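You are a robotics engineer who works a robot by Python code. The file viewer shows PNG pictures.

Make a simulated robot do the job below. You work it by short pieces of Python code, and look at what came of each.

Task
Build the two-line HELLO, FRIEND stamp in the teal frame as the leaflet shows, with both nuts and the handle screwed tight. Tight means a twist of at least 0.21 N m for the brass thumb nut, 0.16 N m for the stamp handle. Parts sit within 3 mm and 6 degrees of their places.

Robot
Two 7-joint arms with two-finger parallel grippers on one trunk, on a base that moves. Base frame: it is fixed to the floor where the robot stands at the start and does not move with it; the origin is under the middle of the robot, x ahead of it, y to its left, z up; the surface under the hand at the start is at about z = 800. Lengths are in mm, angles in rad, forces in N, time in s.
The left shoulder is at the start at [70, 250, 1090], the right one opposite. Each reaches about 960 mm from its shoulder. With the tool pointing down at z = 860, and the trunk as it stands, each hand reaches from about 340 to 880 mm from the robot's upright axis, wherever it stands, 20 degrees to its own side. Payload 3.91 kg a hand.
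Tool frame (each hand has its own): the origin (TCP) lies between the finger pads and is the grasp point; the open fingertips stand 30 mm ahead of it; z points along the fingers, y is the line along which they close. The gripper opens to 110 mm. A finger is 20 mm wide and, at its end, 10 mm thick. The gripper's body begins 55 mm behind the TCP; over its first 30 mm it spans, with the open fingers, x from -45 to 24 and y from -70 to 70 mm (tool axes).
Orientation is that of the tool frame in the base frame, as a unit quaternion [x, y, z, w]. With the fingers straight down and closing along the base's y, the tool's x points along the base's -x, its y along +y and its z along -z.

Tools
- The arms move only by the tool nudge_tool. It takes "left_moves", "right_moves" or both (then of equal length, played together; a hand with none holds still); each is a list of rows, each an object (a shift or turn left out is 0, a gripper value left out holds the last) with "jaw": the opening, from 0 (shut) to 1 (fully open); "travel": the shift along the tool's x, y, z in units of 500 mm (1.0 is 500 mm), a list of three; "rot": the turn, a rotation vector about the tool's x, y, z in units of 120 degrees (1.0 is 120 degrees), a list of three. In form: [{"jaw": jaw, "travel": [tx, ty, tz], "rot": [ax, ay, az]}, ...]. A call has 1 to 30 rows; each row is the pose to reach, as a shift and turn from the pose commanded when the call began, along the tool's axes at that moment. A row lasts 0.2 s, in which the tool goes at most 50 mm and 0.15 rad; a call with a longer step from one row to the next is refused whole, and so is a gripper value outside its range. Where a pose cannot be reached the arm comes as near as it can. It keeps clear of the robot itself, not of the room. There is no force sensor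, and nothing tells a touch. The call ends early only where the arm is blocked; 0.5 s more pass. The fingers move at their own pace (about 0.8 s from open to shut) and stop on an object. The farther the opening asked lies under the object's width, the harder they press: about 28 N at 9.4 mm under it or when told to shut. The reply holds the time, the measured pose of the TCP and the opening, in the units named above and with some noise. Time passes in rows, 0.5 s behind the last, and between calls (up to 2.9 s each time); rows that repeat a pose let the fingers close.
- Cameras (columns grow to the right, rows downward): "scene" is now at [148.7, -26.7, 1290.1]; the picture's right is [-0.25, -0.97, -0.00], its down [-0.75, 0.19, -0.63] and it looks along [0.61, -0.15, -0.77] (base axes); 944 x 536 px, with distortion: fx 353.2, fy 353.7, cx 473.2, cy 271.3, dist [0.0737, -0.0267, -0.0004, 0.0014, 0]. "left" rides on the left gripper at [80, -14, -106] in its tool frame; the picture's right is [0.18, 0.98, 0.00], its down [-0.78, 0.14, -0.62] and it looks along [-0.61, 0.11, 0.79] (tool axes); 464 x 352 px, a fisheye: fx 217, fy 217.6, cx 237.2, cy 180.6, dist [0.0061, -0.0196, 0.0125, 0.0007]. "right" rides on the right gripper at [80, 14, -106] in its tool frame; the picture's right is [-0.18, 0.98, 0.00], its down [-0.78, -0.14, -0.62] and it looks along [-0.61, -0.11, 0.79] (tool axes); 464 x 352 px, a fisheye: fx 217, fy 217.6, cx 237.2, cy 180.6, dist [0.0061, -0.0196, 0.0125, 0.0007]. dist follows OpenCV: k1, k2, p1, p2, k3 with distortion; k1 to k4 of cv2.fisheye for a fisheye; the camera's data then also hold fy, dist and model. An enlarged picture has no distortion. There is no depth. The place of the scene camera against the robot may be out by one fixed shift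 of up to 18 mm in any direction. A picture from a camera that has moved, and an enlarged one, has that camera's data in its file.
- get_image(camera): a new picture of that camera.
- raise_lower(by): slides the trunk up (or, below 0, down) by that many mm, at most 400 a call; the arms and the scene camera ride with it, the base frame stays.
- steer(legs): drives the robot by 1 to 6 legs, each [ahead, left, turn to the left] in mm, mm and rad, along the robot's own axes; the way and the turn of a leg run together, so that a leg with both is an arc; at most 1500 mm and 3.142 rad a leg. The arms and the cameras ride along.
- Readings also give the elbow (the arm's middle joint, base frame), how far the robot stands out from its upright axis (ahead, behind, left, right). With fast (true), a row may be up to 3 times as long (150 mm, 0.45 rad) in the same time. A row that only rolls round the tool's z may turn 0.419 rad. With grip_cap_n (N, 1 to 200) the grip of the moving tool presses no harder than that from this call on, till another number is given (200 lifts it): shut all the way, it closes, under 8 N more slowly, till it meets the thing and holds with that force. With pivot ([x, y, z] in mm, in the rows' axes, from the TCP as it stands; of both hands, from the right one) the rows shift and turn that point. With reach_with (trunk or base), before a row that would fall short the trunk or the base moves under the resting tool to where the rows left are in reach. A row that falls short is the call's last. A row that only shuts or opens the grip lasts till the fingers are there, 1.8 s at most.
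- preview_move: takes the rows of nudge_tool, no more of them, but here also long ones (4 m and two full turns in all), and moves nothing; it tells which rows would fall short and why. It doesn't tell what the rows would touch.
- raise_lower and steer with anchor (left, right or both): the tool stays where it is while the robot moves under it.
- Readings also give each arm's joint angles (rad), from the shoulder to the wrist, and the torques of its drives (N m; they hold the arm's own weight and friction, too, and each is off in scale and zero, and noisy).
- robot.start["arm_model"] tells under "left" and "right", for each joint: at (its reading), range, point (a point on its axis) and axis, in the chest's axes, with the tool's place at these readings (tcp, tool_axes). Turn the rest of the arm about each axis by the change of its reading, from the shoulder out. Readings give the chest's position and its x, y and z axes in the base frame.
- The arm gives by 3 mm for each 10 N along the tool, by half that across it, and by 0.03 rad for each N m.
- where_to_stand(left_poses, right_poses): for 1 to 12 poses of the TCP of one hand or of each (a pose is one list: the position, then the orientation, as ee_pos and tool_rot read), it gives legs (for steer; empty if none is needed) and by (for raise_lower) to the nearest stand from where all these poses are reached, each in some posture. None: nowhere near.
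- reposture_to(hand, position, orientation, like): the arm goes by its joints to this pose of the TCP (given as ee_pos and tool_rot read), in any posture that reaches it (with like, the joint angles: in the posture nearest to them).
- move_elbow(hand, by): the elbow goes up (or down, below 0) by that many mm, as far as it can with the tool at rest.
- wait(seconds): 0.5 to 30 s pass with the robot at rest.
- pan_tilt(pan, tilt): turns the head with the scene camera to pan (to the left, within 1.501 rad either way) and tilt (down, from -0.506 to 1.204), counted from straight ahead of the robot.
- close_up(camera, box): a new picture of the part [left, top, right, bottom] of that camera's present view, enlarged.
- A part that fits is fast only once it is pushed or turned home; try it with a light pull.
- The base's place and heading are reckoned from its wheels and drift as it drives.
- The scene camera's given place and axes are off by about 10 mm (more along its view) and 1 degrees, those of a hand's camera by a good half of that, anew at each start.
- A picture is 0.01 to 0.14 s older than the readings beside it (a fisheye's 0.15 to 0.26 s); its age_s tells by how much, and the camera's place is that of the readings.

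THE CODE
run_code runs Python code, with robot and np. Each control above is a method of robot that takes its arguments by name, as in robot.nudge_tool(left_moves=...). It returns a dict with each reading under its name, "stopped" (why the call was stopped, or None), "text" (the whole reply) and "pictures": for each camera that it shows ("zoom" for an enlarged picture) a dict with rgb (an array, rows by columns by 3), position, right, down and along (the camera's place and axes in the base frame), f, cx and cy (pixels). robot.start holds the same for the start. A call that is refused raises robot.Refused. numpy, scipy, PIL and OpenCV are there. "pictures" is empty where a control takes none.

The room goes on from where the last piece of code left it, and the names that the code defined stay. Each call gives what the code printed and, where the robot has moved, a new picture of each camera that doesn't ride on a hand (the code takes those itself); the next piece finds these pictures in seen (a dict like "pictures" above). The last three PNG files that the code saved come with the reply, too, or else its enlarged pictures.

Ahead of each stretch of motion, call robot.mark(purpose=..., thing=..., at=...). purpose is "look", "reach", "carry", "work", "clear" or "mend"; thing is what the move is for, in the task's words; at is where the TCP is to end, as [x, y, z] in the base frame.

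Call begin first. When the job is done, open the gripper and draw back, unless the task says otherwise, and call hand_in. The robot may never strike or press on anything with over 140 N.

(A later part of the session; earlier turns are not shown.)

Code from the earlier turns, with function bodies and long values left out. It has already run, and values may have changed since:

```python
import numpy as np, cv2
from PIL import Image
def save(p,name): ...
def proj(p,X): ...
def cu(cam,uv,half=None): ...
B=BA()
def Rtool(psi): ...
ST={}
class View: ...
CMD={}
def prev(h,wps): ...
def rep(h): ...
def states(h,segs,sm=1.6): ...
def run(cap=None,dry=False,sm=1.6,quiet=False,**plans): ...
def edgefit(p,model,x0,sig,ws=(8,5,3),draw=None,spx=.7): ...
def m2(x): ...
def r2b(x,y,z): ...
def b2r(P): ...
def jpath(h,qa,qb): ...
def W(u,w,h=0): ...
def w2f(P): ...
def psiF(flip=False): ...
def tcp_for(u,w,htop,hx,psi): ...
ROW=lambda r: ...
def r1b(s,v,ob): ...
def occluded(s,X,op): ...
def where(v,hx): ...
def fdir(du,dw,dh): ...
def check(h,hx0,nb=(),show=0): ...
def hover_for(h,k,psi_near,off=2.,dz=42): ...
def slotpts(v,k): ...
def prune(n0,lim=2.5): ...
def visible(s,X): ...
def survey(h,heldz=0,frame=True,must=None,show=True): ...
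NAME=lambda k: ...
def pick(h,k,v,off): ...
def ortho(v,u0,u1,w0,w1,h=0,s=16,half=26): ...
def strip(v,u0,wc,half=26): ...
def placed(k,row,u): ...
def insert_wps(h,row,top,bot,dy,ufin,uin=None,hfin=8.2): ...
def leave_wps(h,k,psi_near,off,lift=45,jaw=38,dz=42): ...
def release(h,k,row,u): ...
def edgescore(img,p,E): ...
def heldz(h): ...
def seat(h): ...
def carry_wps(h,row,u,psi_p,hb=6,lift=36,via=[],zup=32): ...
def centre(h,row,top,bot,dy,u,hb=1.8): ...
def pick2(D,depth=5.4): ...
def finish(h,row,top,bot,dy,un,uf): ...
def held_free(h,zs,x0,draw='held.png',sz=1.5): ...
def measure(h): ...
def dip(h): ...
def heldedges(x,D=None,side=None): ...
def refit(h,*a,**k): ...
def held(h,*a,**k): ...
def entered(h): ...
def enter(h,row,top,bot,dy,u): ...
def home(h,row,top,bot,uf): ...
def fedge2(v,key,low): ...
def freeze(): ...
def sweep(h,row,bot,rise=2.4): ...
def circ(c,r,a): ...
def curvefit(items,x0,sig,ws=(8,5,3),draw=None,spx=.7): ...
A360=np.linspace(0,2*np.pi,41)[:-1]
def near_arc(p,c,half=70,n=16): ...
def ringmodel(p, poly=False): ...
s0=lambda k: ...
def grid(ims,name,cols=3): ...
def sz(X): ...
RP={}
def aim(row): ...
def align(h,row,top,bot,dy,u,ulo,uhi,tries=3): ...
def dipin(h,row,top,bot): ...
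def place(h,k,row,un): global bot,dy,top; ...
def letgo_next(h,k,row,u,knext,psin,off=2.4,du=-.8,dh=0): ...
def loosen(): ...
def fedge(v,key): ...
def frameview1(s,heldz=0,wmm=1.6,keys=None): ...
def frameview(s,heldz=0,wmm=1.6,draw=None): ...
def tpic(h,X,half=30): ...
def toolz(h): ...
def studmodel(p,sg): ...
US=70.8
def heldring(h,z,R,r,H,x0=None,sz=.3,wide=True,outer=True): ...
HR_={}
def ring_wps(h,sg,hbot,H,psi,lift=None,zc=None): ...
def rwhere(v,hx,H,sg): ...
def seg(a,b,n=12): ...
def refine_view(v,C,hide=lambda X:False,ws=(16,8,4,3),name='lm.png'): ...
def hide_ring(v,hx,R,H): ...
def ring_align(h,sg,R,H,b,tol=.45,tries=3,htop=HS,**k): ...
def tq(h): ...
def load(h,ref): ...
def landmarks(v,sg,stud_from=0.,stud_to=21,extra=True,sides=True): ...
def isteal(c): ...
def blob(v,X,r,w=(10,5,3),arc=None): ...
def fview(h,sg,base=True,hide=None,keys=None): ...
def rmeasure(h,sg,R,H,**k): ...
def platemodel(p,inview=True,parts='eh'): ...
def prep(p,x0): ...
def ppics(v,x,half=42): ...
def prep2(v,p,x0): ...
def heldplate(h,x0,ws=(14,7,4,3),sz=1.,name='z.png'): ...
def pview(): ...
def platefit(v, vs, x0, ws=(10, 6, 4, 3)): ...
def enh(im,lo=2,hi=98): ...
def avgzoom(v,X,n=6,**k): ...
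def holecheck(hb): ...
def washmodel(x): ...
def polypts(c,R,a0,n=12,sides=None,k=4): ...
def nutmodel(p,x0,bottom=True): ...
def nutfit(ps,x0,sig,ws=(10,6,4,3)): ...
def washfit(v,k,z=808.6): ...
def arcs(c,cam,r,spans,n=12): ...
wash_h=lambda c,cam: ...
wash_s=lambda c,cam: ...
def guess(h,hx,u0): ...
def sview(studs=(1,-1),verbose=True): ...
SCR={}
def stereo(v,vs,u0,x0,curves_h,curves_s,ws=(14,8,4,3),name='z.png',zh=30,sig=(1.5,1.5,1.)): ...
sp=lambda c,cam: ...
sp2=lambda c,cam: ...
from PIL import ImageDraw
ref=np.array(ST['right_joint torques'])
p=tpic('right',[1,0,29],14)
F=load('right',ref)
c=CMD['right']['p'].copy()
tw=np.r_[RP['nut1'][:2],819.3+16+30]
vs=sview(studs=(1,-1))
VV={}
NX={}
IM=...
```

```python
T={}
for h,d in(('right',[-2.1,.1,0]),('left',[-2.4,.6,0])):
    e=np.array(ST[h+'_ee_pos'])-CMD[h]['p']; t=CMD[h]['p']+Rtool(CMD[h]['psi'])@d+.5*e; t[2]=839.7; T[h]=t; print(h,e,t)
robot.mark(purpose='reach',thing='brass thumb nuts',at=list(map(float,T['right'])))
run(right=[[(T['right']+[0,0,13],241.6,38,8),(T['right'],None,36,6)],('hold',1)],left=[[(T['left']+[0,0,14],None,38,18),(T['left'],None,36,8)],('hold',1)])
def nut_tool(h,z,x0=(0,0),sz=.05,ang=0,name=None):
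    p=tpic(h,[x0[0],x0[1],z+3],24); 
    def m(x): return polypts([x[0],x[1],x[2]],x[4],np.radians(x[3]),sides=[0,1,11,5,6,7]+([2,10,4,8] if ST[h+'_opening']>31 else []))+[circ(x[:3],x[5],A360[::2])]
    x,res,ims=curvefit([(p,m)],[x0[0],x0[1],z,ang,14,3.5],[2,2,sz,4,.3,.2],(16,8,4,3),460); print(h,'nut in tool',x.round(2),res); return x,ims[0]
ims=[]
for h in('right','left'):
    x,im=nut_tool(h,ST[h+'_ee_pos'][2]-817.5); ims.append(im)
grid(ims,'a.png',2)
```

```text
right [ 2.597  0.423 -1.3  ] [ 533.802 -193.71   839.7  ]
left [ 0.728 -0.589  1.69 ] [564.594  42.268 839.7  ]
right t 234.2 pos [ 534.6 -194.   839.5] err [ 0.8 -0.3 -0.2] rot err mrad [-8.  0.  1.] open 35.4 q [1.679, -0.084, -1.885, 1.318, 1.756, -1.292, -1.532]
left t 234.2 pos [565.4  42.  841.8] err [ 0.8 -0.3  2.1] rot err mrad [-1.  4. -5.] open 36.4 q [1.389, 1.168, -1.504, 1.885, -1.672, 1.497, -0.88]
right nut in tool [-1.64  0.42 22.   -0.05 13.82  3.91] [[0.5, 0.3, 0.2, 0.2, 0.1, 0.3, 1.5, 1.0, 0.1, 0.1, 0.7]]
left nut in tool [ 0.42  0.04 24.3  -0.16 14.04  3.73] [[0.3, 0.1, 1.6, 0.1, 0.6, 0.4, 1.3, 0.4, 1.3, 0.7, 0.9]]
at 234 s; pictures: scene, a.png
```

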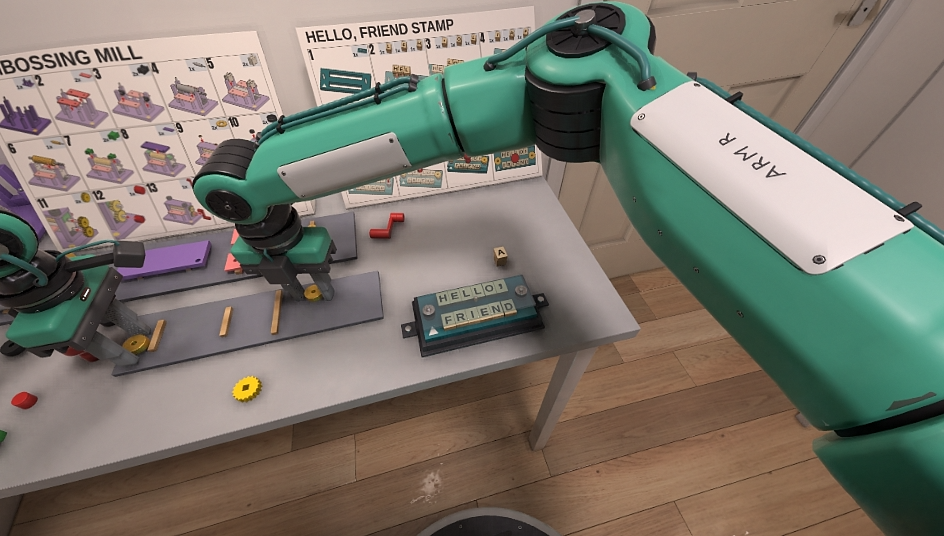

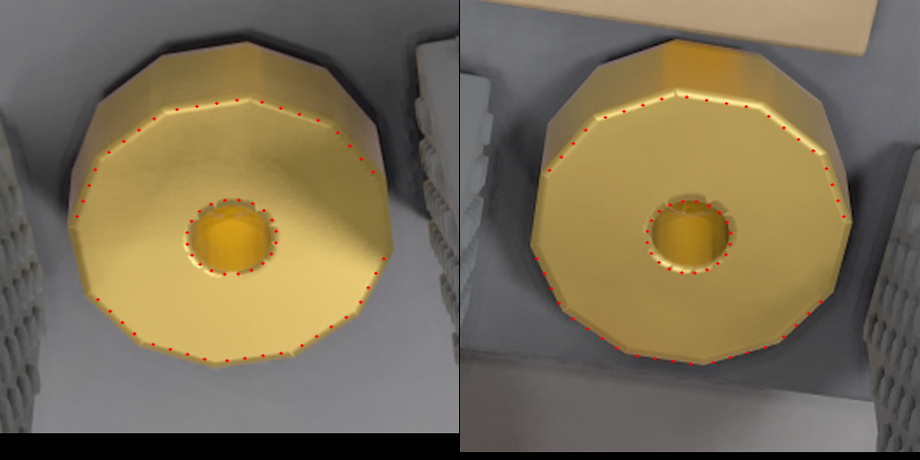

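```python
sp=robot.get_image(camera='scene')['pictures']['scene']
a=cu('scene',proj(sp,np.array([535,-193,815.])),14); b=cu('scene',proj(sp,np.array([564.5,42,815.])),14)
save(a,'a.png'); save(b,'b.png'); print(ST["right joints allow a turn about the tool's z of"],ST["left joints allow a turn about the tool's z of"], ST['right_joint torques'],ST['left_joint torques'])
```

```text
[4.712, -1.396] [2.094, -3.84] [25.54, 0.82, 9.47, -2.9, 0.04, -0.03, 0.03] [12.67, 1.21, 7.26, -1.46, -0.04, 0.15, 0.3]
at 234 s; pictures: a.png, b.png
```

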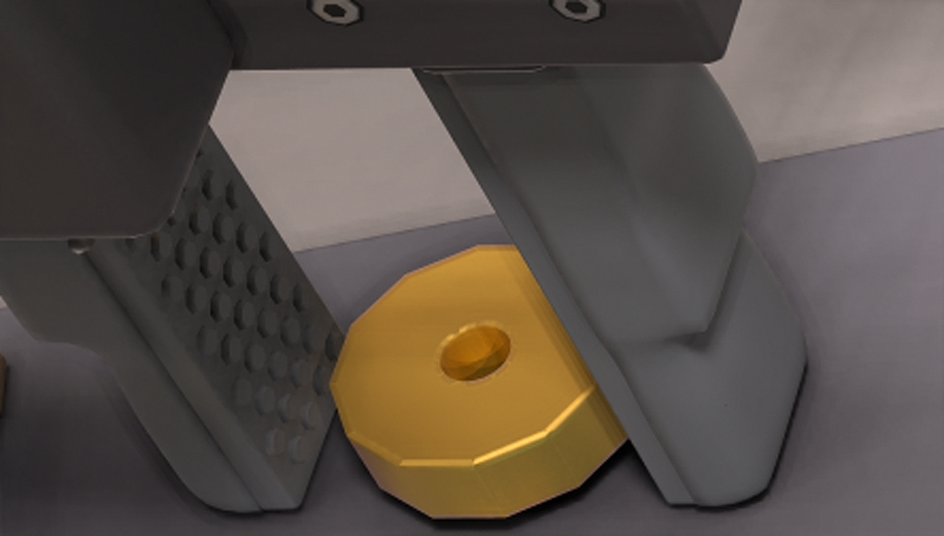

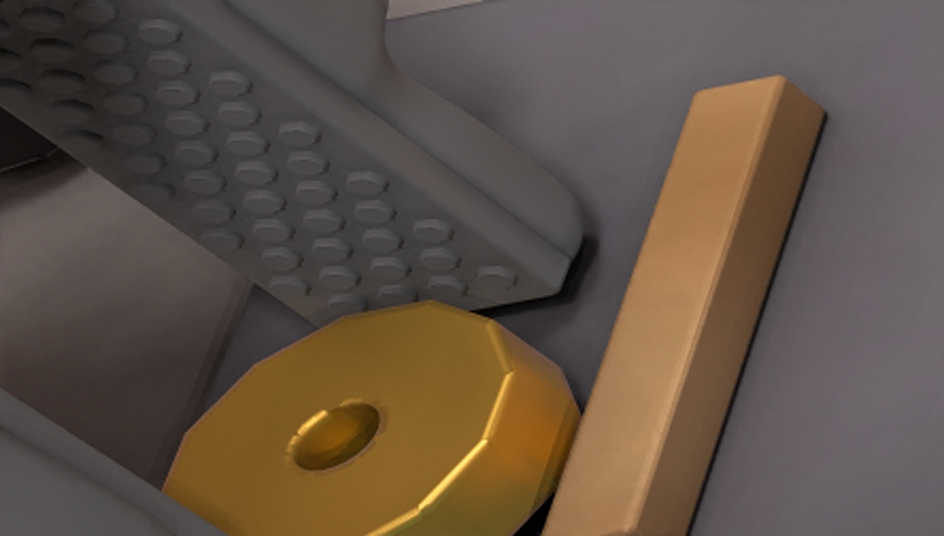

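```python
v=View('right'); v.heldz=0; t,R=v.tool(); ac=vs.c(a); op=ST['right_opening']/2
for xx in(-10,-9):
    P=np.array([t+R@[xx,s*op,30] for s in(-1,1)]); u=proj(ac,P); print(xx,u)
ph=tpic('right',[0,0,25],40); save(ph,'a.png')
print(proj(ph,np.array([[10,-op,30],[10,op,30]])))
for z in(19,20,21,22):
    X=np.array([-1.64+(22-z)*83.3/125,.42+(22-z)*10/125,z]); print(z,X,proj(ac,t+R@X))
```

```text
-10 [[301.412 498.392]
 [656.109 493.549]]
-9 [[304.399 490.08 ]
 [658.702 485.237]]
[[ 73.181 168.566]
 [356.567 124.056]]
19 [ 0.359  0.66  19.   ] [473.993 346.203]
20 [-0.307  0.58  20.   ] [474.995 357.609]
21 [-0.974  0.5   21.   ] [475.995 369.   ]
22 [-1.64  0.42 22.  ] [476.993 380.377]
at 234 s; pictures: a.png
```

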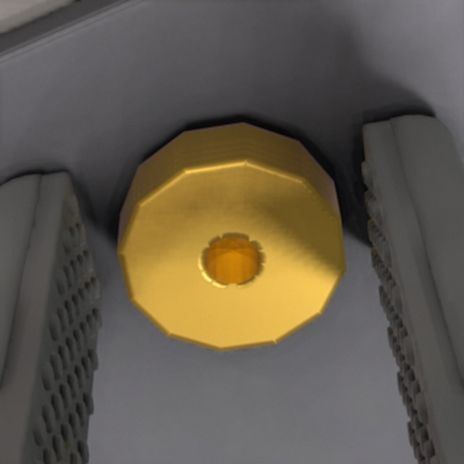

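```python
v=View('left'); v.heldz=0; t,R=v.tool(); bc=vs.c(b); op=ST['left_opening']/2
print(proj(bc,t+R@[10,-op-.4,30]),'actual 562,292')
ph=tpic('left',[0,0,25],40); save(ph,'a.png')
print(proj(ph,np.array([[10,-op,30],[10,op,30]])),ph['position'])
cam=ph['position']; X0=np.array([.42,.04,24.3])
for z in(20,21,22,23,24.3):
    X=cam+(X0-cam)*(z-cam[2])/(X0[2]-cam[2]); print(z,X.round(2),proj(bc,t+R@X),'actual 335,438')
```

```text
[559.975 298.431] actual 562,292
[[104.248 127.787]
 [385.333 174.043]] [  81.842  -12.731 -108.325]
20 [ 3.06 -0.37 20.  ] [331.583 431.498] actual 335,438
21 [ 2.45 -0.28 21.  ] [331.776 439.285] actual 335,438
22 [ 1.83 -0.18 22.  ] [331.97  447.053] actual 335,438
23 [ 1.22 -0.09 23.  ] [332.162 454.802] actual 335,438
24.3 [ 0.42  0.04 24.3 ] [332.412 464.847] actual 335,438
at 234 s; pictures: a.png
```

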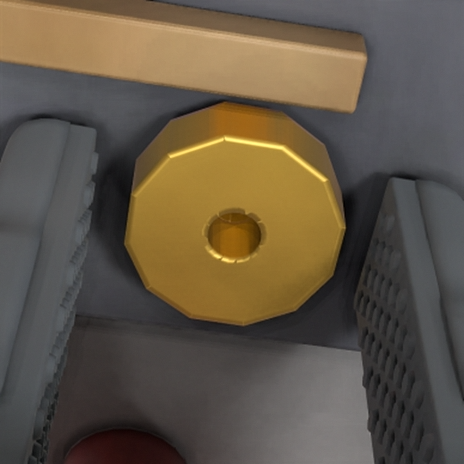

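```python
cr=CMD['right']['p']+Rtool(CMD['right']['psi'])@[.3,.4,-1.0]; cl=CMD['left']['p']+Rtool(CMD['left']['psi'])@[2.0,-.2,1.0]
robot.mark(purpose='reach',thing='brass thumb nuts',at=list(map(float,cr)))
run(right=[[(cr,None,32,4)],('hold',1),('jaw',0)],left=[[(cl,None,32,4)],('hold',1),('jaw',0)],cap=200)
ims=[]; NT={}
for h,z in(('right',19.9),('left',20.6)):
    x,im=nut_tool(h,z); ims.append(im); NT[h]=x
grid(ims,'a.png',2); print(ST['right_joint torques'],ST['left_joint torques'])
```

```text
right t 235.3 pos [ 535.1 -194.   839.3] err [ 1.2  0.2 -1.4] rot err mrad [-1. -4.  3.] open 25.0 q [1.679, -0.08, -1.881, 1.321, 1.756, -1.286, -1.534]
left t 235.3 pos [565.3  40.9 840.4] err [1.  0.6 1.7] rot err mrad [ 1.  8. -5.] open 25.5 q [1.388, 1.164, -1.504, 1.883, -1.67, 1.497, -0.878]
right nut in tool [-0.41 -0.17 19.9   7.49 13.52  3.56] [[0.2, 0.6, 0.6, 0.3, 0.2, 0.8, 1.4]]
left nut in tool [ 1.25 -0.05 20.6  -5.2  13.68  3.6 ] [[0.1, 0.1, 0.9, 0.1, 0.2, 0.4, 1.1]]
[25.85, 0.52, 9.67, -2.8, 0.09, -0.06, 0.08] [12.46, 1.39, 7.35, -1.48, 0.0, 0.19, 0.31]
at 235 s; pictures: scene, a.png
```

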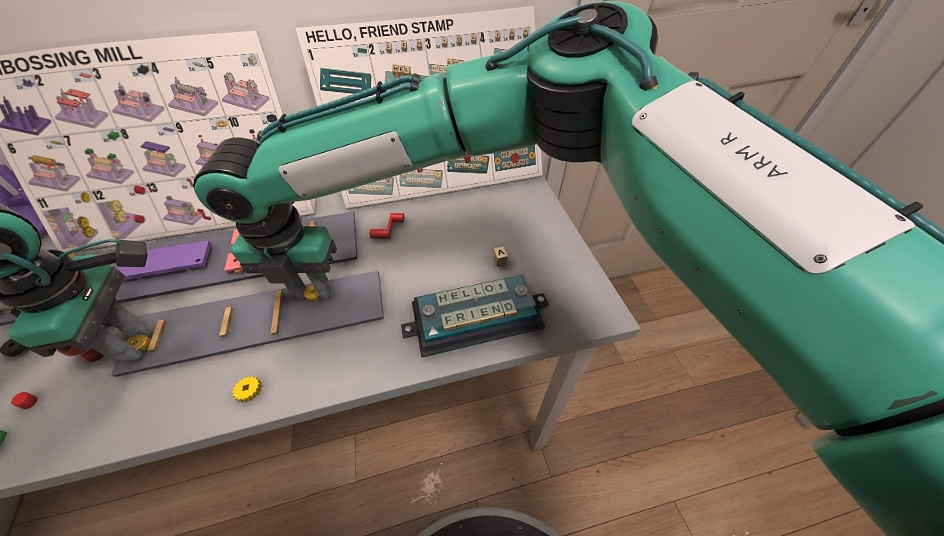

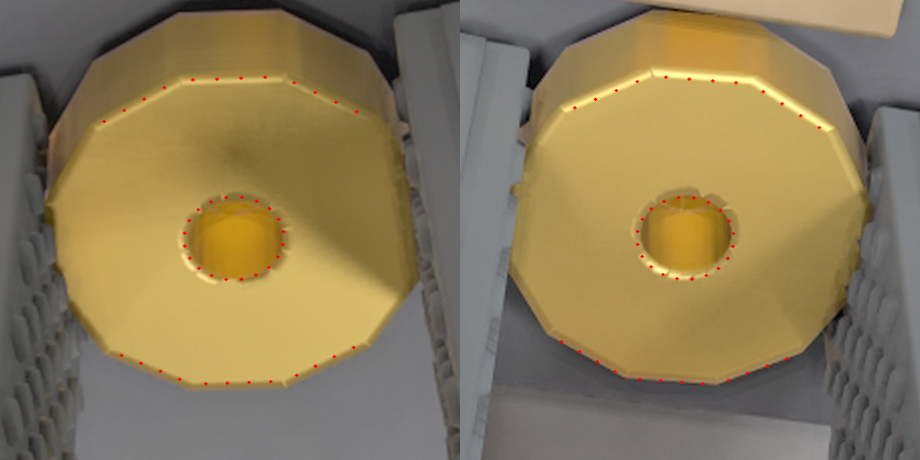

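```python
HR_['right']=np.array([.3,-.1,18.8,0,0]); HR_['left']=np.array([1.5,-.05,20.2,0,0])
c=CMD['right']['p'].copy(); t=tcp_for(US,0,27+12,HR_['right'],241.6); cl=CMD['left']['p'].copy()
print(t, prev('right',[(t,241.6)]))
robot.mark(purpose='carry',thing='brass thumb nut',at=list(map(float,t)))
run(right=[[(c+[0,0,28],None,None,18),([*(c[:2]+.18*(t[:2]-c[:2])),902],None,None,45),([t[0],t[1],t[2]+15],None,None,45),(t,None,None,8)],('hold',2)],left=[[(cl+[0,0,45],None,None,14)]])
save(tpic('right',[0,0,30],40),'a.png')
sp=robot.get_image(camera='scene')['pictures']['scene']; save(cu('scene',proj(sp,W(US,0,28)),22),'s.png')
```

```text
every row is in reach
[ 363.702 -472.513  884.482] {'stopped': None, 'text': 'every row is in reach', 'every row is in reach': '', 'pictures': {}}
right t 238.5 pos [ 365.1 -473.5  883.9] err [ 1.4 -1.  -0.6] rot err mrad [-1. -4.  3.] open 25.0 q [1.887, 0.745, -1.986, 2.15, 1.656, -1.279, -1.546]
left t 238.5 pos [565.7  39.1 885.2] err [ 1.4 -1.2  1.5] rot err mrad [ 1.  8. -5.] open 25.5 q [1.473, 1.169, -1.491, 1.895, -1.607, 1.576, -0.874]
at 239 s; pictures: scene, a.png, s.png
```

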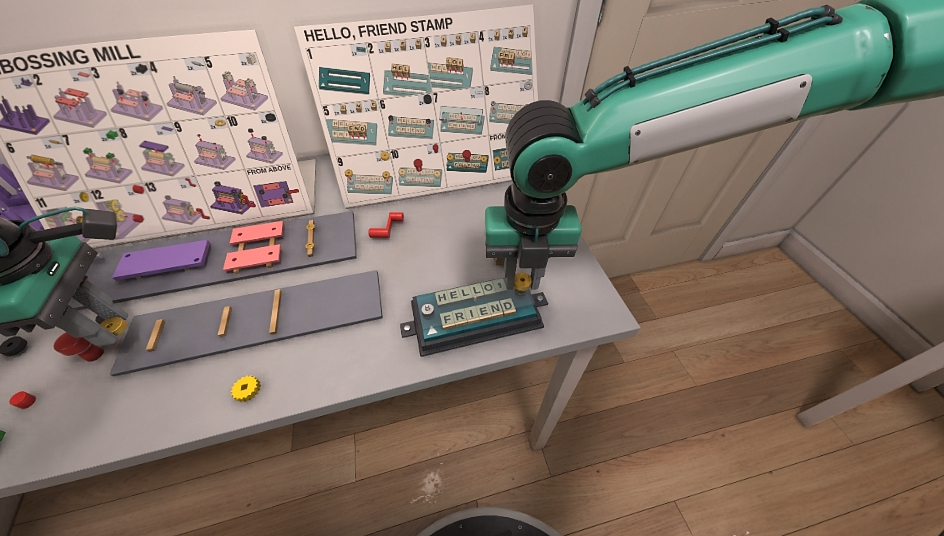

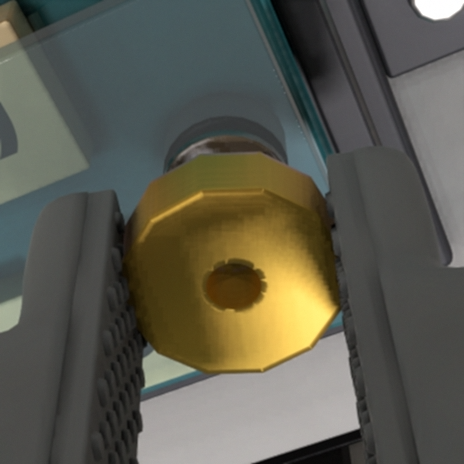

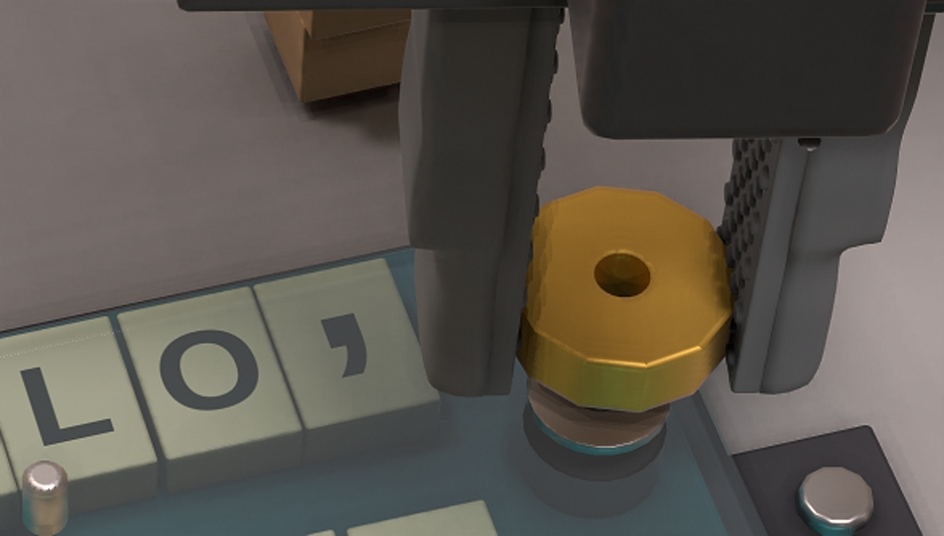

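```python
print(SCR)
vs=sview(studs=(-1,))
ps=avgzoom(vs,W(US,0,36),3,minh=14)
def nutm(c,ang,R,r,cam,spans=((-50,50),(130,230))):
    az=np.degrees(np.arctan2(cam[1]-c[1],cam[0]-c[0])); return None
ang0=241.6+90-7.5   # a flat normal near tool x
def nutcurves(x,psi,u0,azs):
    c=W(u0+x[0],x[1],x[2]); sd=[i for i in range(12) if abs(np.cos(np.radians(azs+30*i-psi)))<.62]
    return polypts(c,x[4],np.radians(x[3]),sides=sd)+[circ(c,x[5],A360[::2])]
g=guess('right',HR_['right'],US); print('guess',g)
x,res,ims=curvefit([(ps,lambda x:nutcurves(x,241.6,US,ang0))],[g[0],g[1],g[2],ang0,13.8,3.4],[2,2,.05,6,.3,.3],(20,10,5,3),460); print(x.round(2),res); grid(ims,'a.png',1)
```

```text
{}
scene [-0.2  0.2  0.3 -0.1  0.4  0.7] top:0.1(1) 2r:0.1(7)
guess [ 0.997  0.948 38.749]
[  0.47  -1.22  38.75 324.02  13.85   3.32] [[0.1, 0.1, 1.3, 0.1, 0.2, 0.2, 0.1]]
at 239 s; pictures: a.png
```

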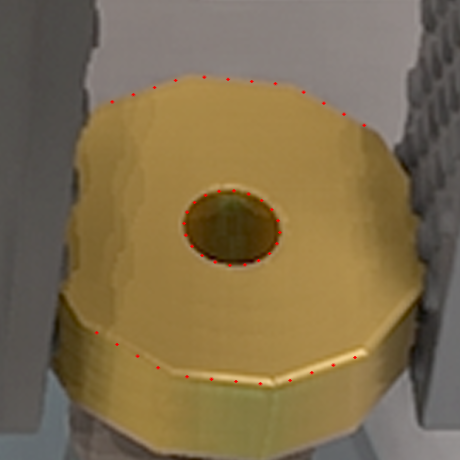

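```python
v=fview('right',1,base=False,keys=[(2,'t'),(2,'b'),(2,'r')])
print(B.sd[v.id].round(2)); rwhere(v,HR_['right'],12,1)
ph=avgzoom(v,W(US,0,36),3,minh=34)
x2,res,ims=curvefit([(ph,lambda x:nutcurves(x,241.6,US,ang0)),(ps,lambda x:nutcurves(x,241.6,US,ang0))],x,[2,2,2,6,.3,.3],(14,8,5,3),460); print(x2.round(2),res)
t_,R_=v.tool(); print('in tool',R_.T@(W(US+x2[0],x2[1],x2[2])-t_))
def overlay(p,curves,scale=1):
    im=Image.fromarray(p['rgb']).convert('RGB'); im=im.resize((im.size[0]*scale,im.size[1]*scale),Image.BICUBIC); d=ImageDraw.Draw(im)
    for P,col in curves:
        for u in (proj(p,P)+.5)*scale: d.ellipse([u[0]-1,u[1]-1,u[0]+1,u[1]+1],fill=col)
    return im
cv=[(circ(W(US,0,14.7),8.9,A360),'red'),(circ(W(US,0,8.3),9,A360),'yellow'),(circ(W(US,0,0),9,A360),'cyan')]
pw=v.c(cu('right',proj(v.c(),W(US,0,12)),30)); overlay(pw,cv,2).save('a.png'); overlay(vs.c(cu('scene',proj(vs.c(),W(US,0,12)),10)),cv).save('s.png')
```

```text
view [ 0.6  0.2  0.3  0.3 -0.5  0.4] 2b:0.1(3) rA:0.3(4) sd z 0.35
[0.24 0.28 0.35 1.84 1.88 1.67]
ring bottom from stud axis (u,w,h) [ 1.    0.82 27.42]
[  0.72  -0.5   37.77 323.87  13.9    3.41] [[1.8, 0.1, 0.6, 0.1, 0.3, 2.0, 0.6], [0.2, 0.1, 1.3, 0.1, 0.3, 0.1, 0.4]]
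in tool [-1.01  -0.065 20.448]
at 239 s; pictures: a.png, s.png
```

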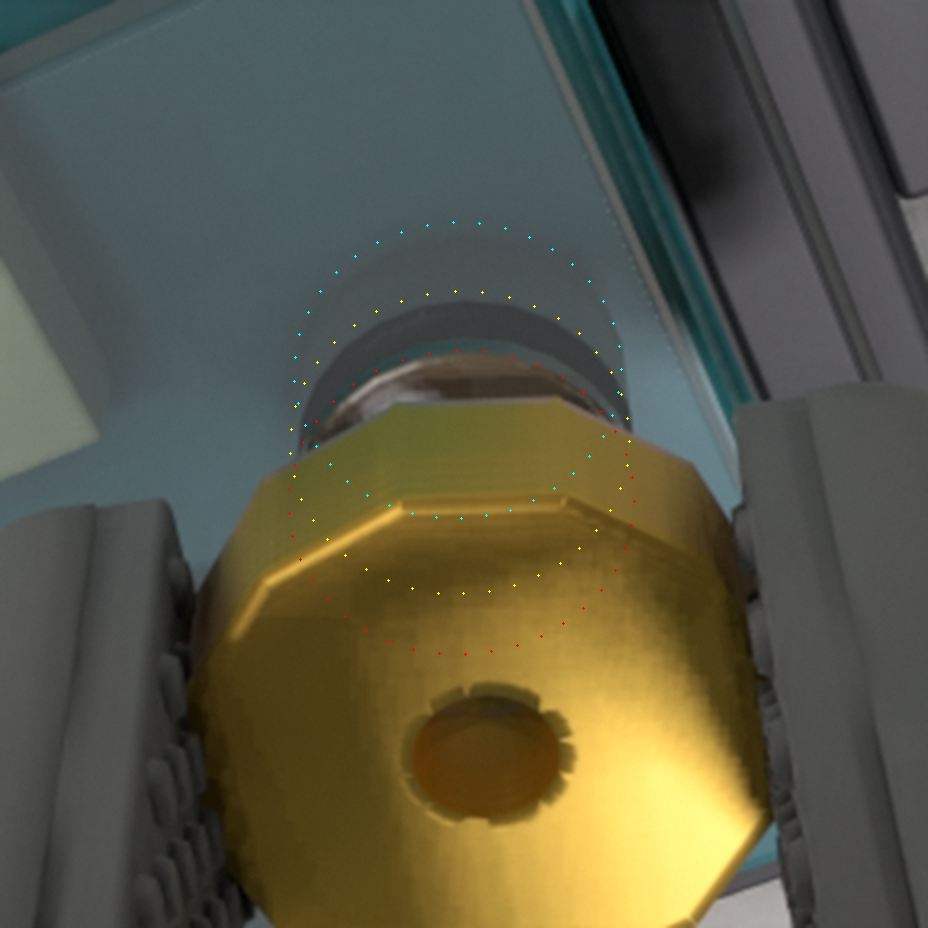

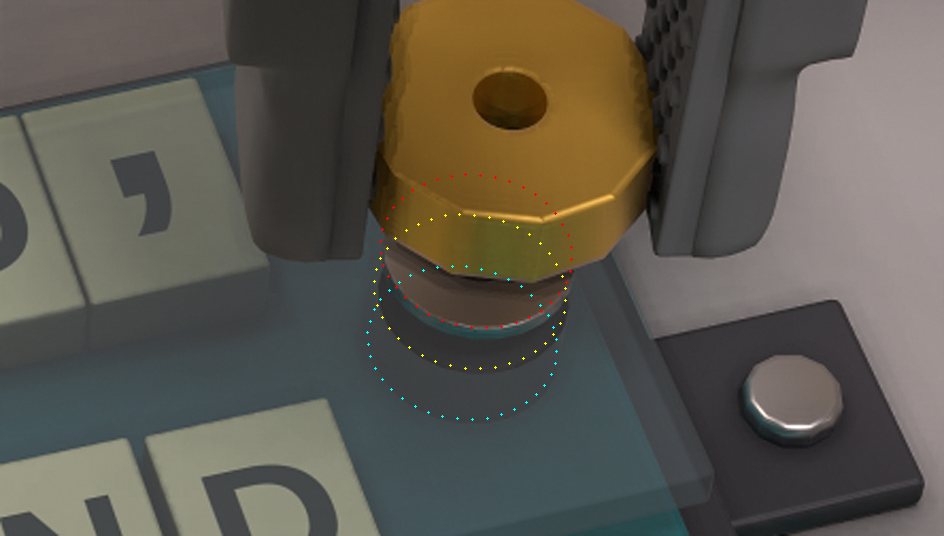

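```python
ref=np.array(ST['right_joint torques']); c=CMD['right']['p'].copy(); print(ref)
robot.mark(purpose='carry',thing='brass thumb nut',at=list(map(float,c+fdir(-.4,.4,-4.5))))
run(right=[[(c+fdir(-.4,.4,-.8),None,None,3),(c+fdir(-.4,.4,-4.5),None,None,2.5)]]); print(load('right',ref), ST['right_joint torques'])
def nutscene(u0,x0,fix='h',name='a.png',psi=None):
    ps=avgzoom(vs,W(u0,0,x0[2]-2),3,minh=14); psi=CMD[HAND]['psi'] if psi is None else psi
    sig=[2,2,.02,6,.1,.2] if fix=='h' else [1,.02,3,6,.1,.2]
    x,res,ims=curvefit([(ps,lambda x:nutcurves(x,psi,u0,x0[3]))],x0,sig,(16,8,5,3),460); print('scene nut',x.round(2),res); grid(ims,name,1); return x
HAND='right'
xn=nutscene(US,[0,0,ST['right_ee_pos'][2]-19.8-826.85,324,13.85,3.35])
```

```text
[19.97 -1.72  9.16 -1.76 -0.01  0.02  0.06]
right t 239.7 pos [ 364.6 -472.5  880.3] err [ 0.4 -0.3  0.3] rot err mrad [-1. -4.  3.] open 25.0 q [1.878, 0.742, -1.99, 2.15, 1.646, -1.274, -1.543]
[ 0.2  0.  -0.1] [19.87, -1.57, 9.15, -1.67, 0.0, 0.03, 0.07]
scene nut [ -0.05  -0.78  33.65 324.01  13.88   3.33] [[0.3, 0.3, 0.7, 0.1, 0.2, 0.2, 0.0]]
at 240 s; pictures: scene, a.png
```

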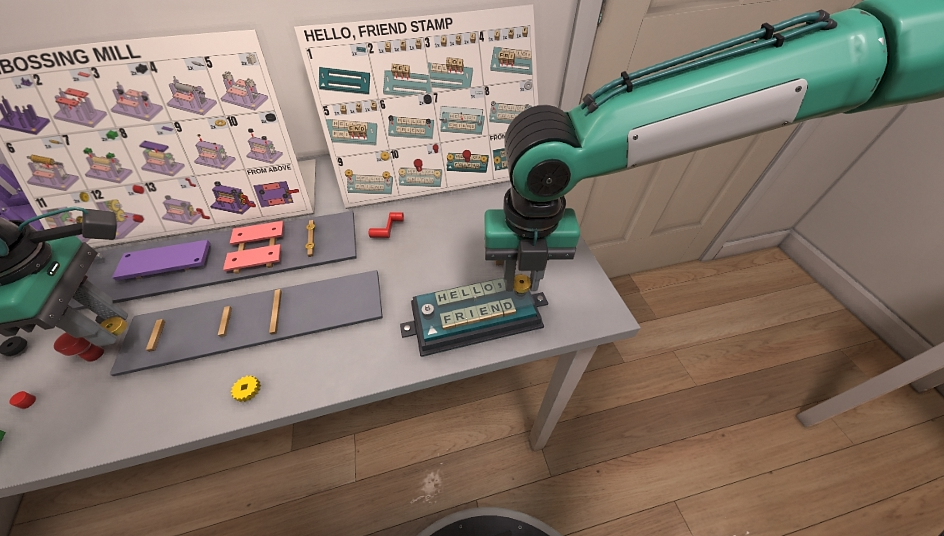

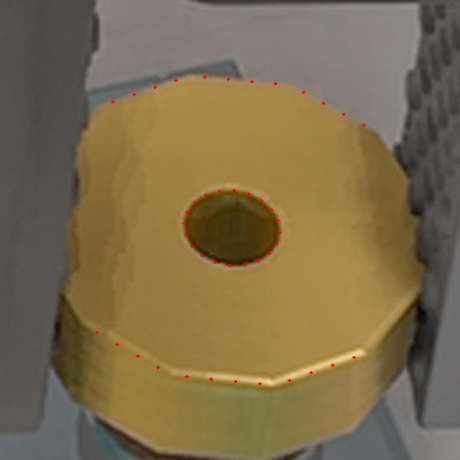

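```python
c=CMD['right']['p'].copy()
robot.mark(purpose='work',thing='brass thumb nut',at=list(map(float,c+[0,0,-3])))
run(right=[[(c+fdir(0,.3,-3),None,None,2)]]); print(load('right',ref), ST['right_joint torques'])
xn=nutscene(US,[0,0,ST['right_ee_pos'][2]-19.8-826.85,324,13.85,3.35])
```

```text
right t 240.5 pos [ 364.5 -472.7  878.3] err [ 0.  -0.4  1.3] rot err mrad [-1. -4.  3.] open 25.0 q [1.874, 0.74, -1.99, 2.147, 1.642, -1.274, -1.543]
[-2.  -4.   5.6] [17.59, -3.49, 8.51, -1.68, 0.18, 0.67, 0.03]
scene nut [  0.25  -0.03  31.65 323.92  13.93   3.33] [[0.3, 0.2, 1.4, 0.1, 0.2, 0.1, 0.1]]
at 241 s; pictures: scene, a.png
```

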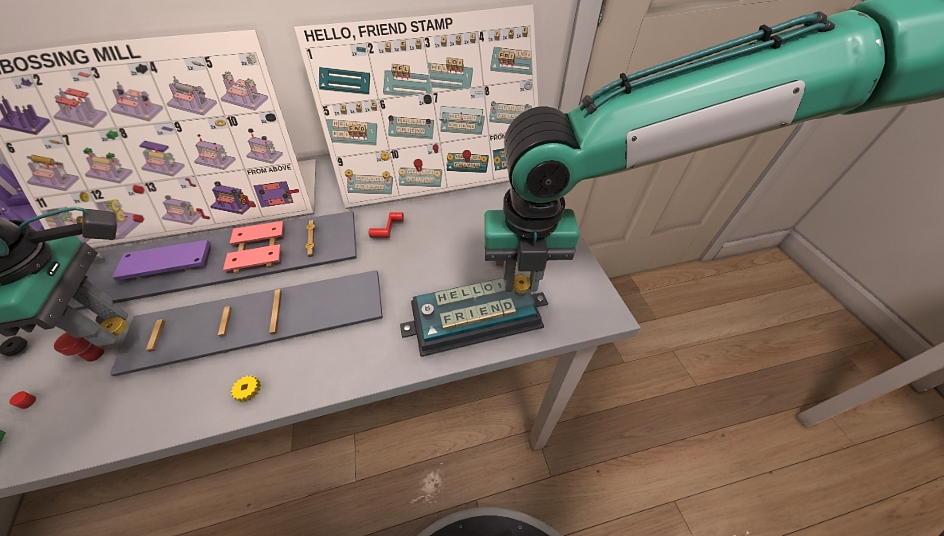

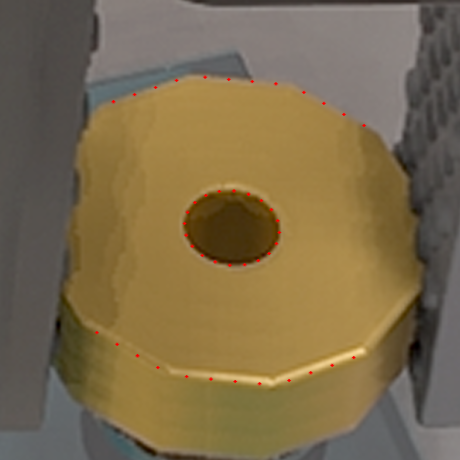

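```python
def roll(h,psi1,dz=0,step=23.5,dxy=(0,0),jaw=None):
    c=CMD[h]; n=int(np.ceil(abs(psi1-c['psi'])/step)); j=c['jaw'] if jaw is None else jaw
    return ('rows',[[c['p'][0]+dxy[0]*i/n,c['p'][1]+dxy[1]*i/n,c['p'][2]+dz*i/n,c['psi']+(psi1-c['psi'])*i/n,j] for i in range(1,n+1)])
robot.mark(purpose='work',thing='brass thumb nut',at=list(map(float,CMD['right']['p'])))
try:
    run(right=[roll('right',241.6-180,dz=-.4)]); print(load('right',ref), ST['right_joint torques'])
    xn=nutscene(US,[0,0,31.2,324-180,13.85,3.35],fix='w')
except robot.Refused as e: print(e)
sp=robot.get_image(camera='scene')['pictures']['scene']; save(cu('scene',proj(sp,W(US,0,28)),22),'s.png'); save(tpic('right',[0,0,30],40),'b.png')
```

```text
right t 242.7 pos [ 364.4 -472.5  877.8] err [-0.1 -0.2  1.2] rot err mrad [-1.  2. -4.] open 25.0 q [1.953, 0.707, -2.087, 2.145, 1.681, -1.203, 1.599]
[-2.2 -3.   6. ] [18.49, -3.67, 8.27, -2.0, 0.19, 0.55, 0.07]
scene nut [  0.07  -0.    31.21 144.15  13.87   3.34] [[0.1, 0.2, 1.7, 1.7, 0.4, 0.0, 0.1]]
at 243 s; pictures: scene, a.png, s.png, b.png
```

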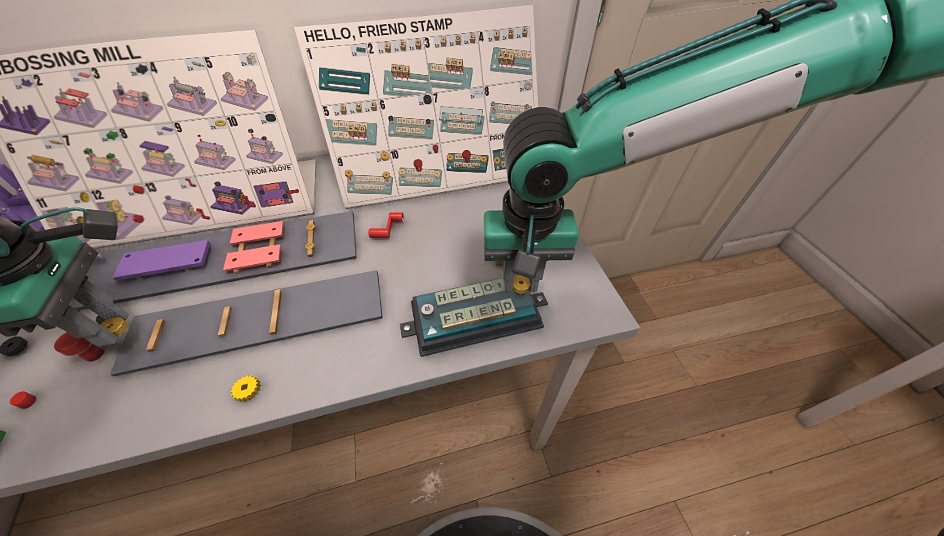

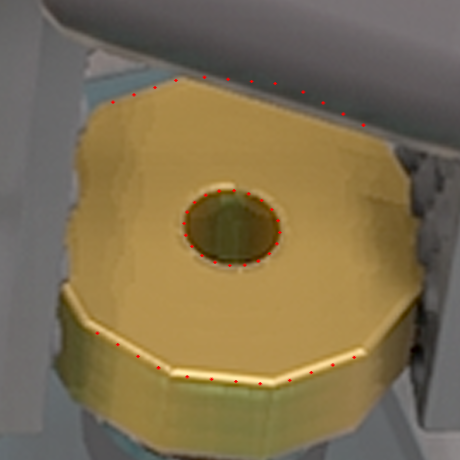

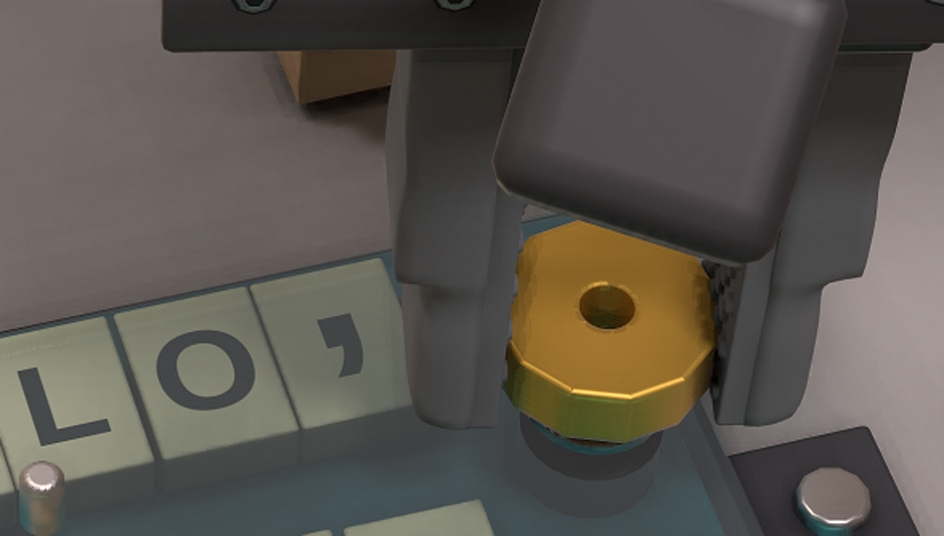

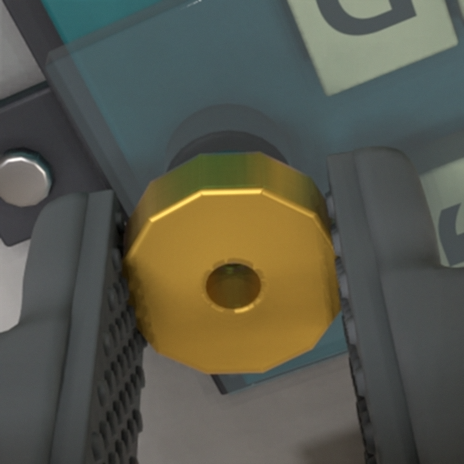

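```python
def seq(h,steps):
    "steps: ('roll',psi,dz,dxy) | ('jaw',mm) | ('hold',n)"
    sv=dict(CMD[h]); out=[]
    for s in steps:
        sg=roll(h,s[1],dz=s[2],step=23.95,dxy=s[3] if len(s)>3 else (0,0)) if s[0]=='roll' else s
        st=states(h,[sg]); out+=st; e=st[-1]; CMD[h]=dict(p=e[:3].copy(),psi=e[3],jaw=e[4])
    CMD[h]=sv; return [('rows',out)]
PH,PL=316.6,-18.4
run(right=seq('right',[('roll',PL,-.2,(-.25,-.35)),('jaw',35),('roll',PH,1.5),('jaw',0)])); print(load('right',ref), ST['right_joint torques'])
run(right=seq('right',[('roll',PL,-.95)])); print(load('right',ref), ST['right_joint torques'])
sp=robot.get_image(camera='scene')['pictures']['scene']; save(cu('scene',proj(sp,W(US,0,28)),22),'s.png'); save(tpic('right',[0,0,30],40),'b.png')
x,im=nut_tool('right',19.8)
```

```text
right t 247.5 pos [ 364.1 -473.6  877.2] err [-0.1 -1.  -0.7] rot err mrad [-4.  0.  3.] open 26.8 q [1.848, 0.745, -1.965, 2.149, 1.628, -1.295, -2.848]
[ 0.8  0.7 -0.3] [20.38, -1.53, 8.94, -1.62, 0.14, -0.11, 0.11]
right t 250.8 pos [ 365.4 -473.   876.8] err [ 1.2 -0.4 -0.1] rot err mrad [ 2.  1. -3.] open 26.4 q [1.998, 0.689, -2.143, 2.147, 1.7, -1.155, 2.986]
[-0.5  0.1  4.2] [18.92, -2.39, 7.88, -1.86, 0.1, 0.0, -0.01]
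right nut in tool [-0.35 -0.07 19.8   4.64 13.93  3.37] [[0.3, 0.2, 0.5, 0.1, 0.1, 0.0, 0.2]]
at 251 s; pictures: scene, s.png, b.png
```

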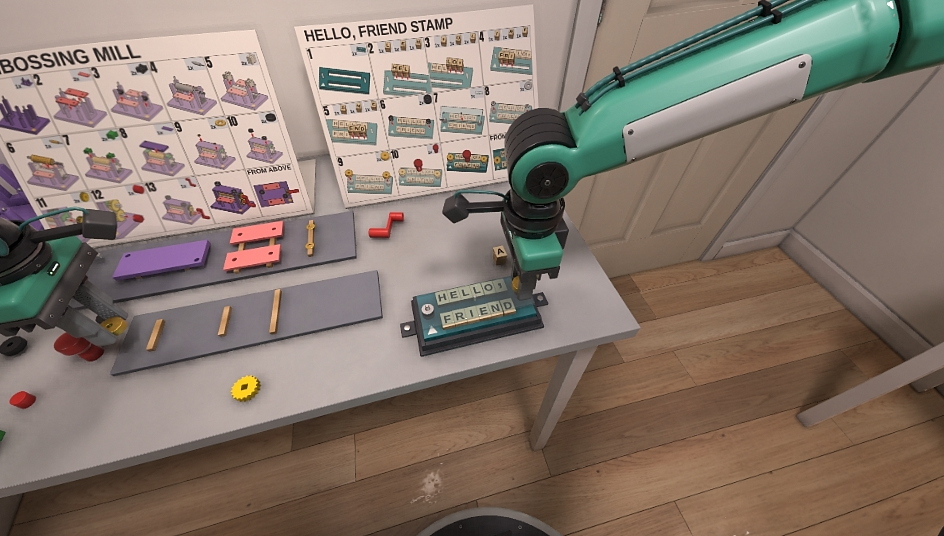

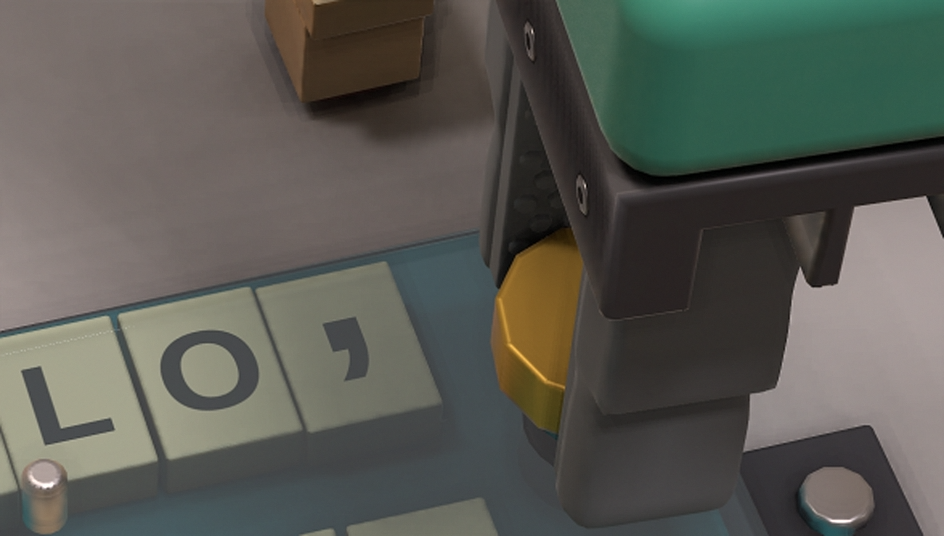

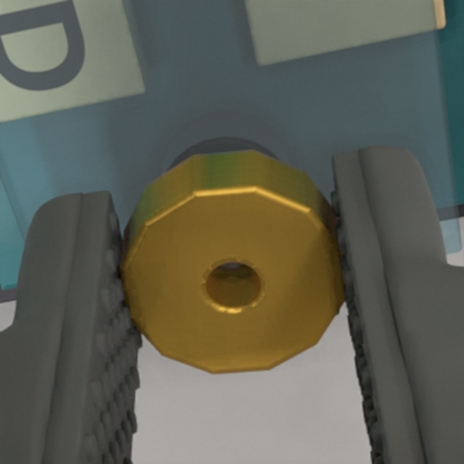

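```python
def nuth(u0,h0,ang,az=(65,150),uw=(.07,0),name='a.png'):
    vs=View('scene'); vs.heldz=0; B.v[vs.id]=B.v[VS0.id].copy()
    ps=avgzoom(vs,W(u0,0,h0-2),3,minh=14); sd=[i for i in range(12) if az[0]<(ang+30*i)%360<az[1]]
    x,res,ims=curvefit([(ps,lambda x:polypts(W(u0+uw[0],uw[1],x[0]),13.9,np.radians(x[1]),sides=sd))],[h0,ang],[2,8],(16,8,5,3),460); grid(ims,name,1); print('nut top h, angle',x.round(2),res); return x
VS0=vs
x=nuth(US,30.1,(PL+90-4.64)%30)
for i in range(2):
    run(right=seq('right',[('jaw',35),('roll',PH,0),('jaw',0)]),quiet=True); t0=ST['right_joint torques'][6]
    run(right=seq('right',[('roll',PL,-.93)])); print(load('right',ref), t0, ST['right_joint torques'])
    xx,im=nut_tool('right',19.8,ang=3); x=nuth(US,x[0]-.9,(PL+90-xx[3])%30)
    if abs(ST['right_joint torques'][6]-.05)>.15: break
save(tpic('right',[0,0,30],40),'b.png')
```

```text
nut top h, angle [30.33  7.97] [[0.2, 0.2, 0.3]]
right t 258.2 pos [ 364.8 -472.6  876.5] err [0.6 0.  0.5] rot err mrad [ 3. -0. -1.] open 26.4 q [1.995, 0.691, -2.142, 2.149, 1.695, -1.154, 2.986]
[-0.4 -0.4  4.2] 0.08 [19.21, -3.09, 7.97, -1.72, 0.05, -0.04, 0.07]
right nut in tool [-0.44 -0.07 19.8   9.74 13.95  3.36] [[0.2, 0.5, 0.7, 0.1, 0.1, 0.2, 0.2]]
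nut top h, angle [29.61  1.43] [[0.1, 0.6]]
right t 265.6 pos [ 363.7 -473.6  875.7] err [-0.5 -1.   0.6] rot err mrad [-3. -2. -3.] open 25.2 q [1.993, 0.689, -2.138, 2.149, 1.693, -1.161, 2.991]
[-2.5 -3.2  2.4] 0.09 [20.08, -3.72, 9.53, -2.23, 0.18, 0.6, 0.11]
right nut in tool [-0.04 -0.05 19.8   7.02 13.9   3.36] [[0.2, 0.2, 0.4, 0.1, 0.1, 0.1, 0.1]]
nut top h, angle [28.93  4.49] [[0.0, 0.5]]
at 266 s; pictures: scene, a.png, b.png
```

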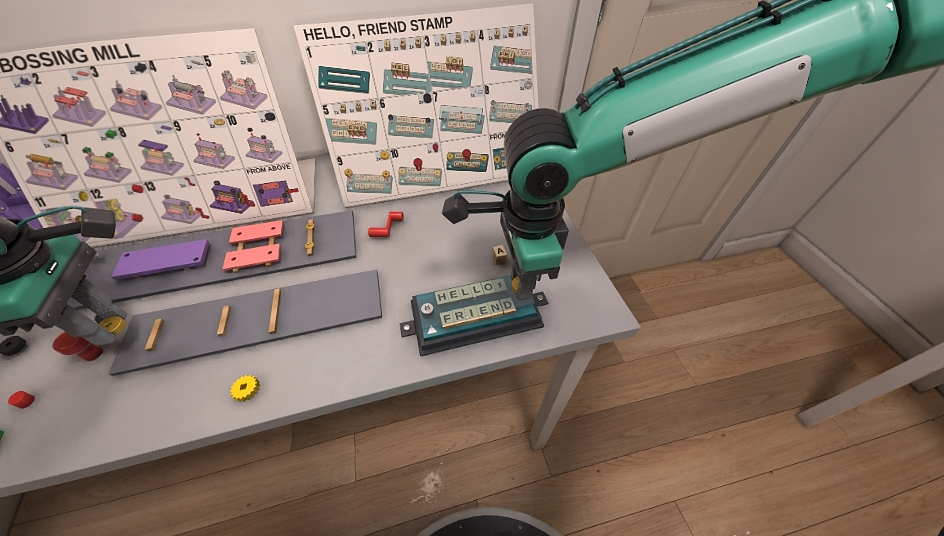

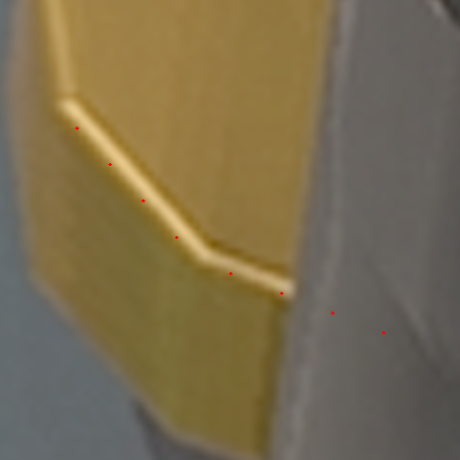

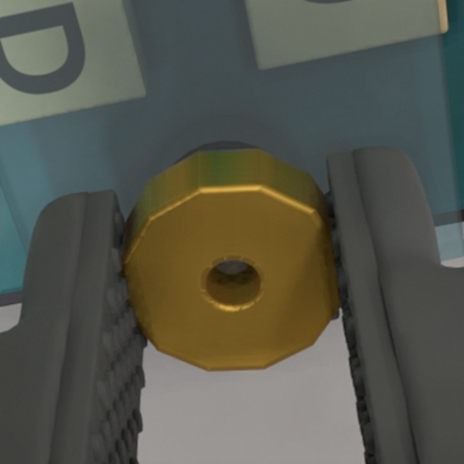

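```python
def nuth(u0,h0,ang,az=(65,150),uw=(.07,0),name='a.png',studs=(-1,)):
    vs=sview(studs=studs,verbose=False)
    ps=avgzoom(vs,W(u0,0,h0-2),3,minh=14); sd=[i for i in range(12) if az[0]<(ang+30*i)%360<az[1]]
    x,res,ims=curvefit([(ps,lambda x:polypts(W(u0+uw[0],uw[1],x[0]),13.9,np.radians(x[1]),sides=sd))],[h0,ang],[2,8],(16,8,5,3),460); grid(ims,name,1); print('nut top h, angle',x.round(2),res); return x
x=nuth(US,28.6,4.5,az=(60,130))
run(right=seq('right',[('jaw',35),('roll',PH,.2),('jaw',0)]),quiet=True); t0=ST['right_joint torques'][6]
run(right=seq('right',[('roll',PL,-.85)])); print(load('right',ref), t0, ST['right_joint torques'])
xx,im=nut_tool('right',19.8,ang=7); x=nuth(US,x[0]-.8,(PL+90-xx[3])%30,az=(60,130))
save(tpic('right',[0,0,30],40),'b.png')
```

```text
nut top h, angle [28.36  5.92] [[0.6, 0.2, 0.5]]
right t 273.4 pos [ 364.8 -473.8  873.5] err [ 0.6 -1.2 -0.9] rot err mrad [ 1.  8. -7.] open 25.3 q [1.99, 0.689, -2.136, 2.143, 1.7, -1.161, 2.986]
[-1.3 -1.5  0.8] 0.11 [20.21, -2.59, 9.48, -2.05, 0.07, 0.33, -0.09]
right nut in tool [-0.54 -0.13 19.8   4.73 13.87  3.38] [[0.2, 1.4, 0.9, 1.3, 1.2, 1.2, 0.2]]
nut top h, angle [27.96 14.66] [[0.2, 0.3, 1.8]]
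at 273 s; pictures: scene, a.png, b.png
```

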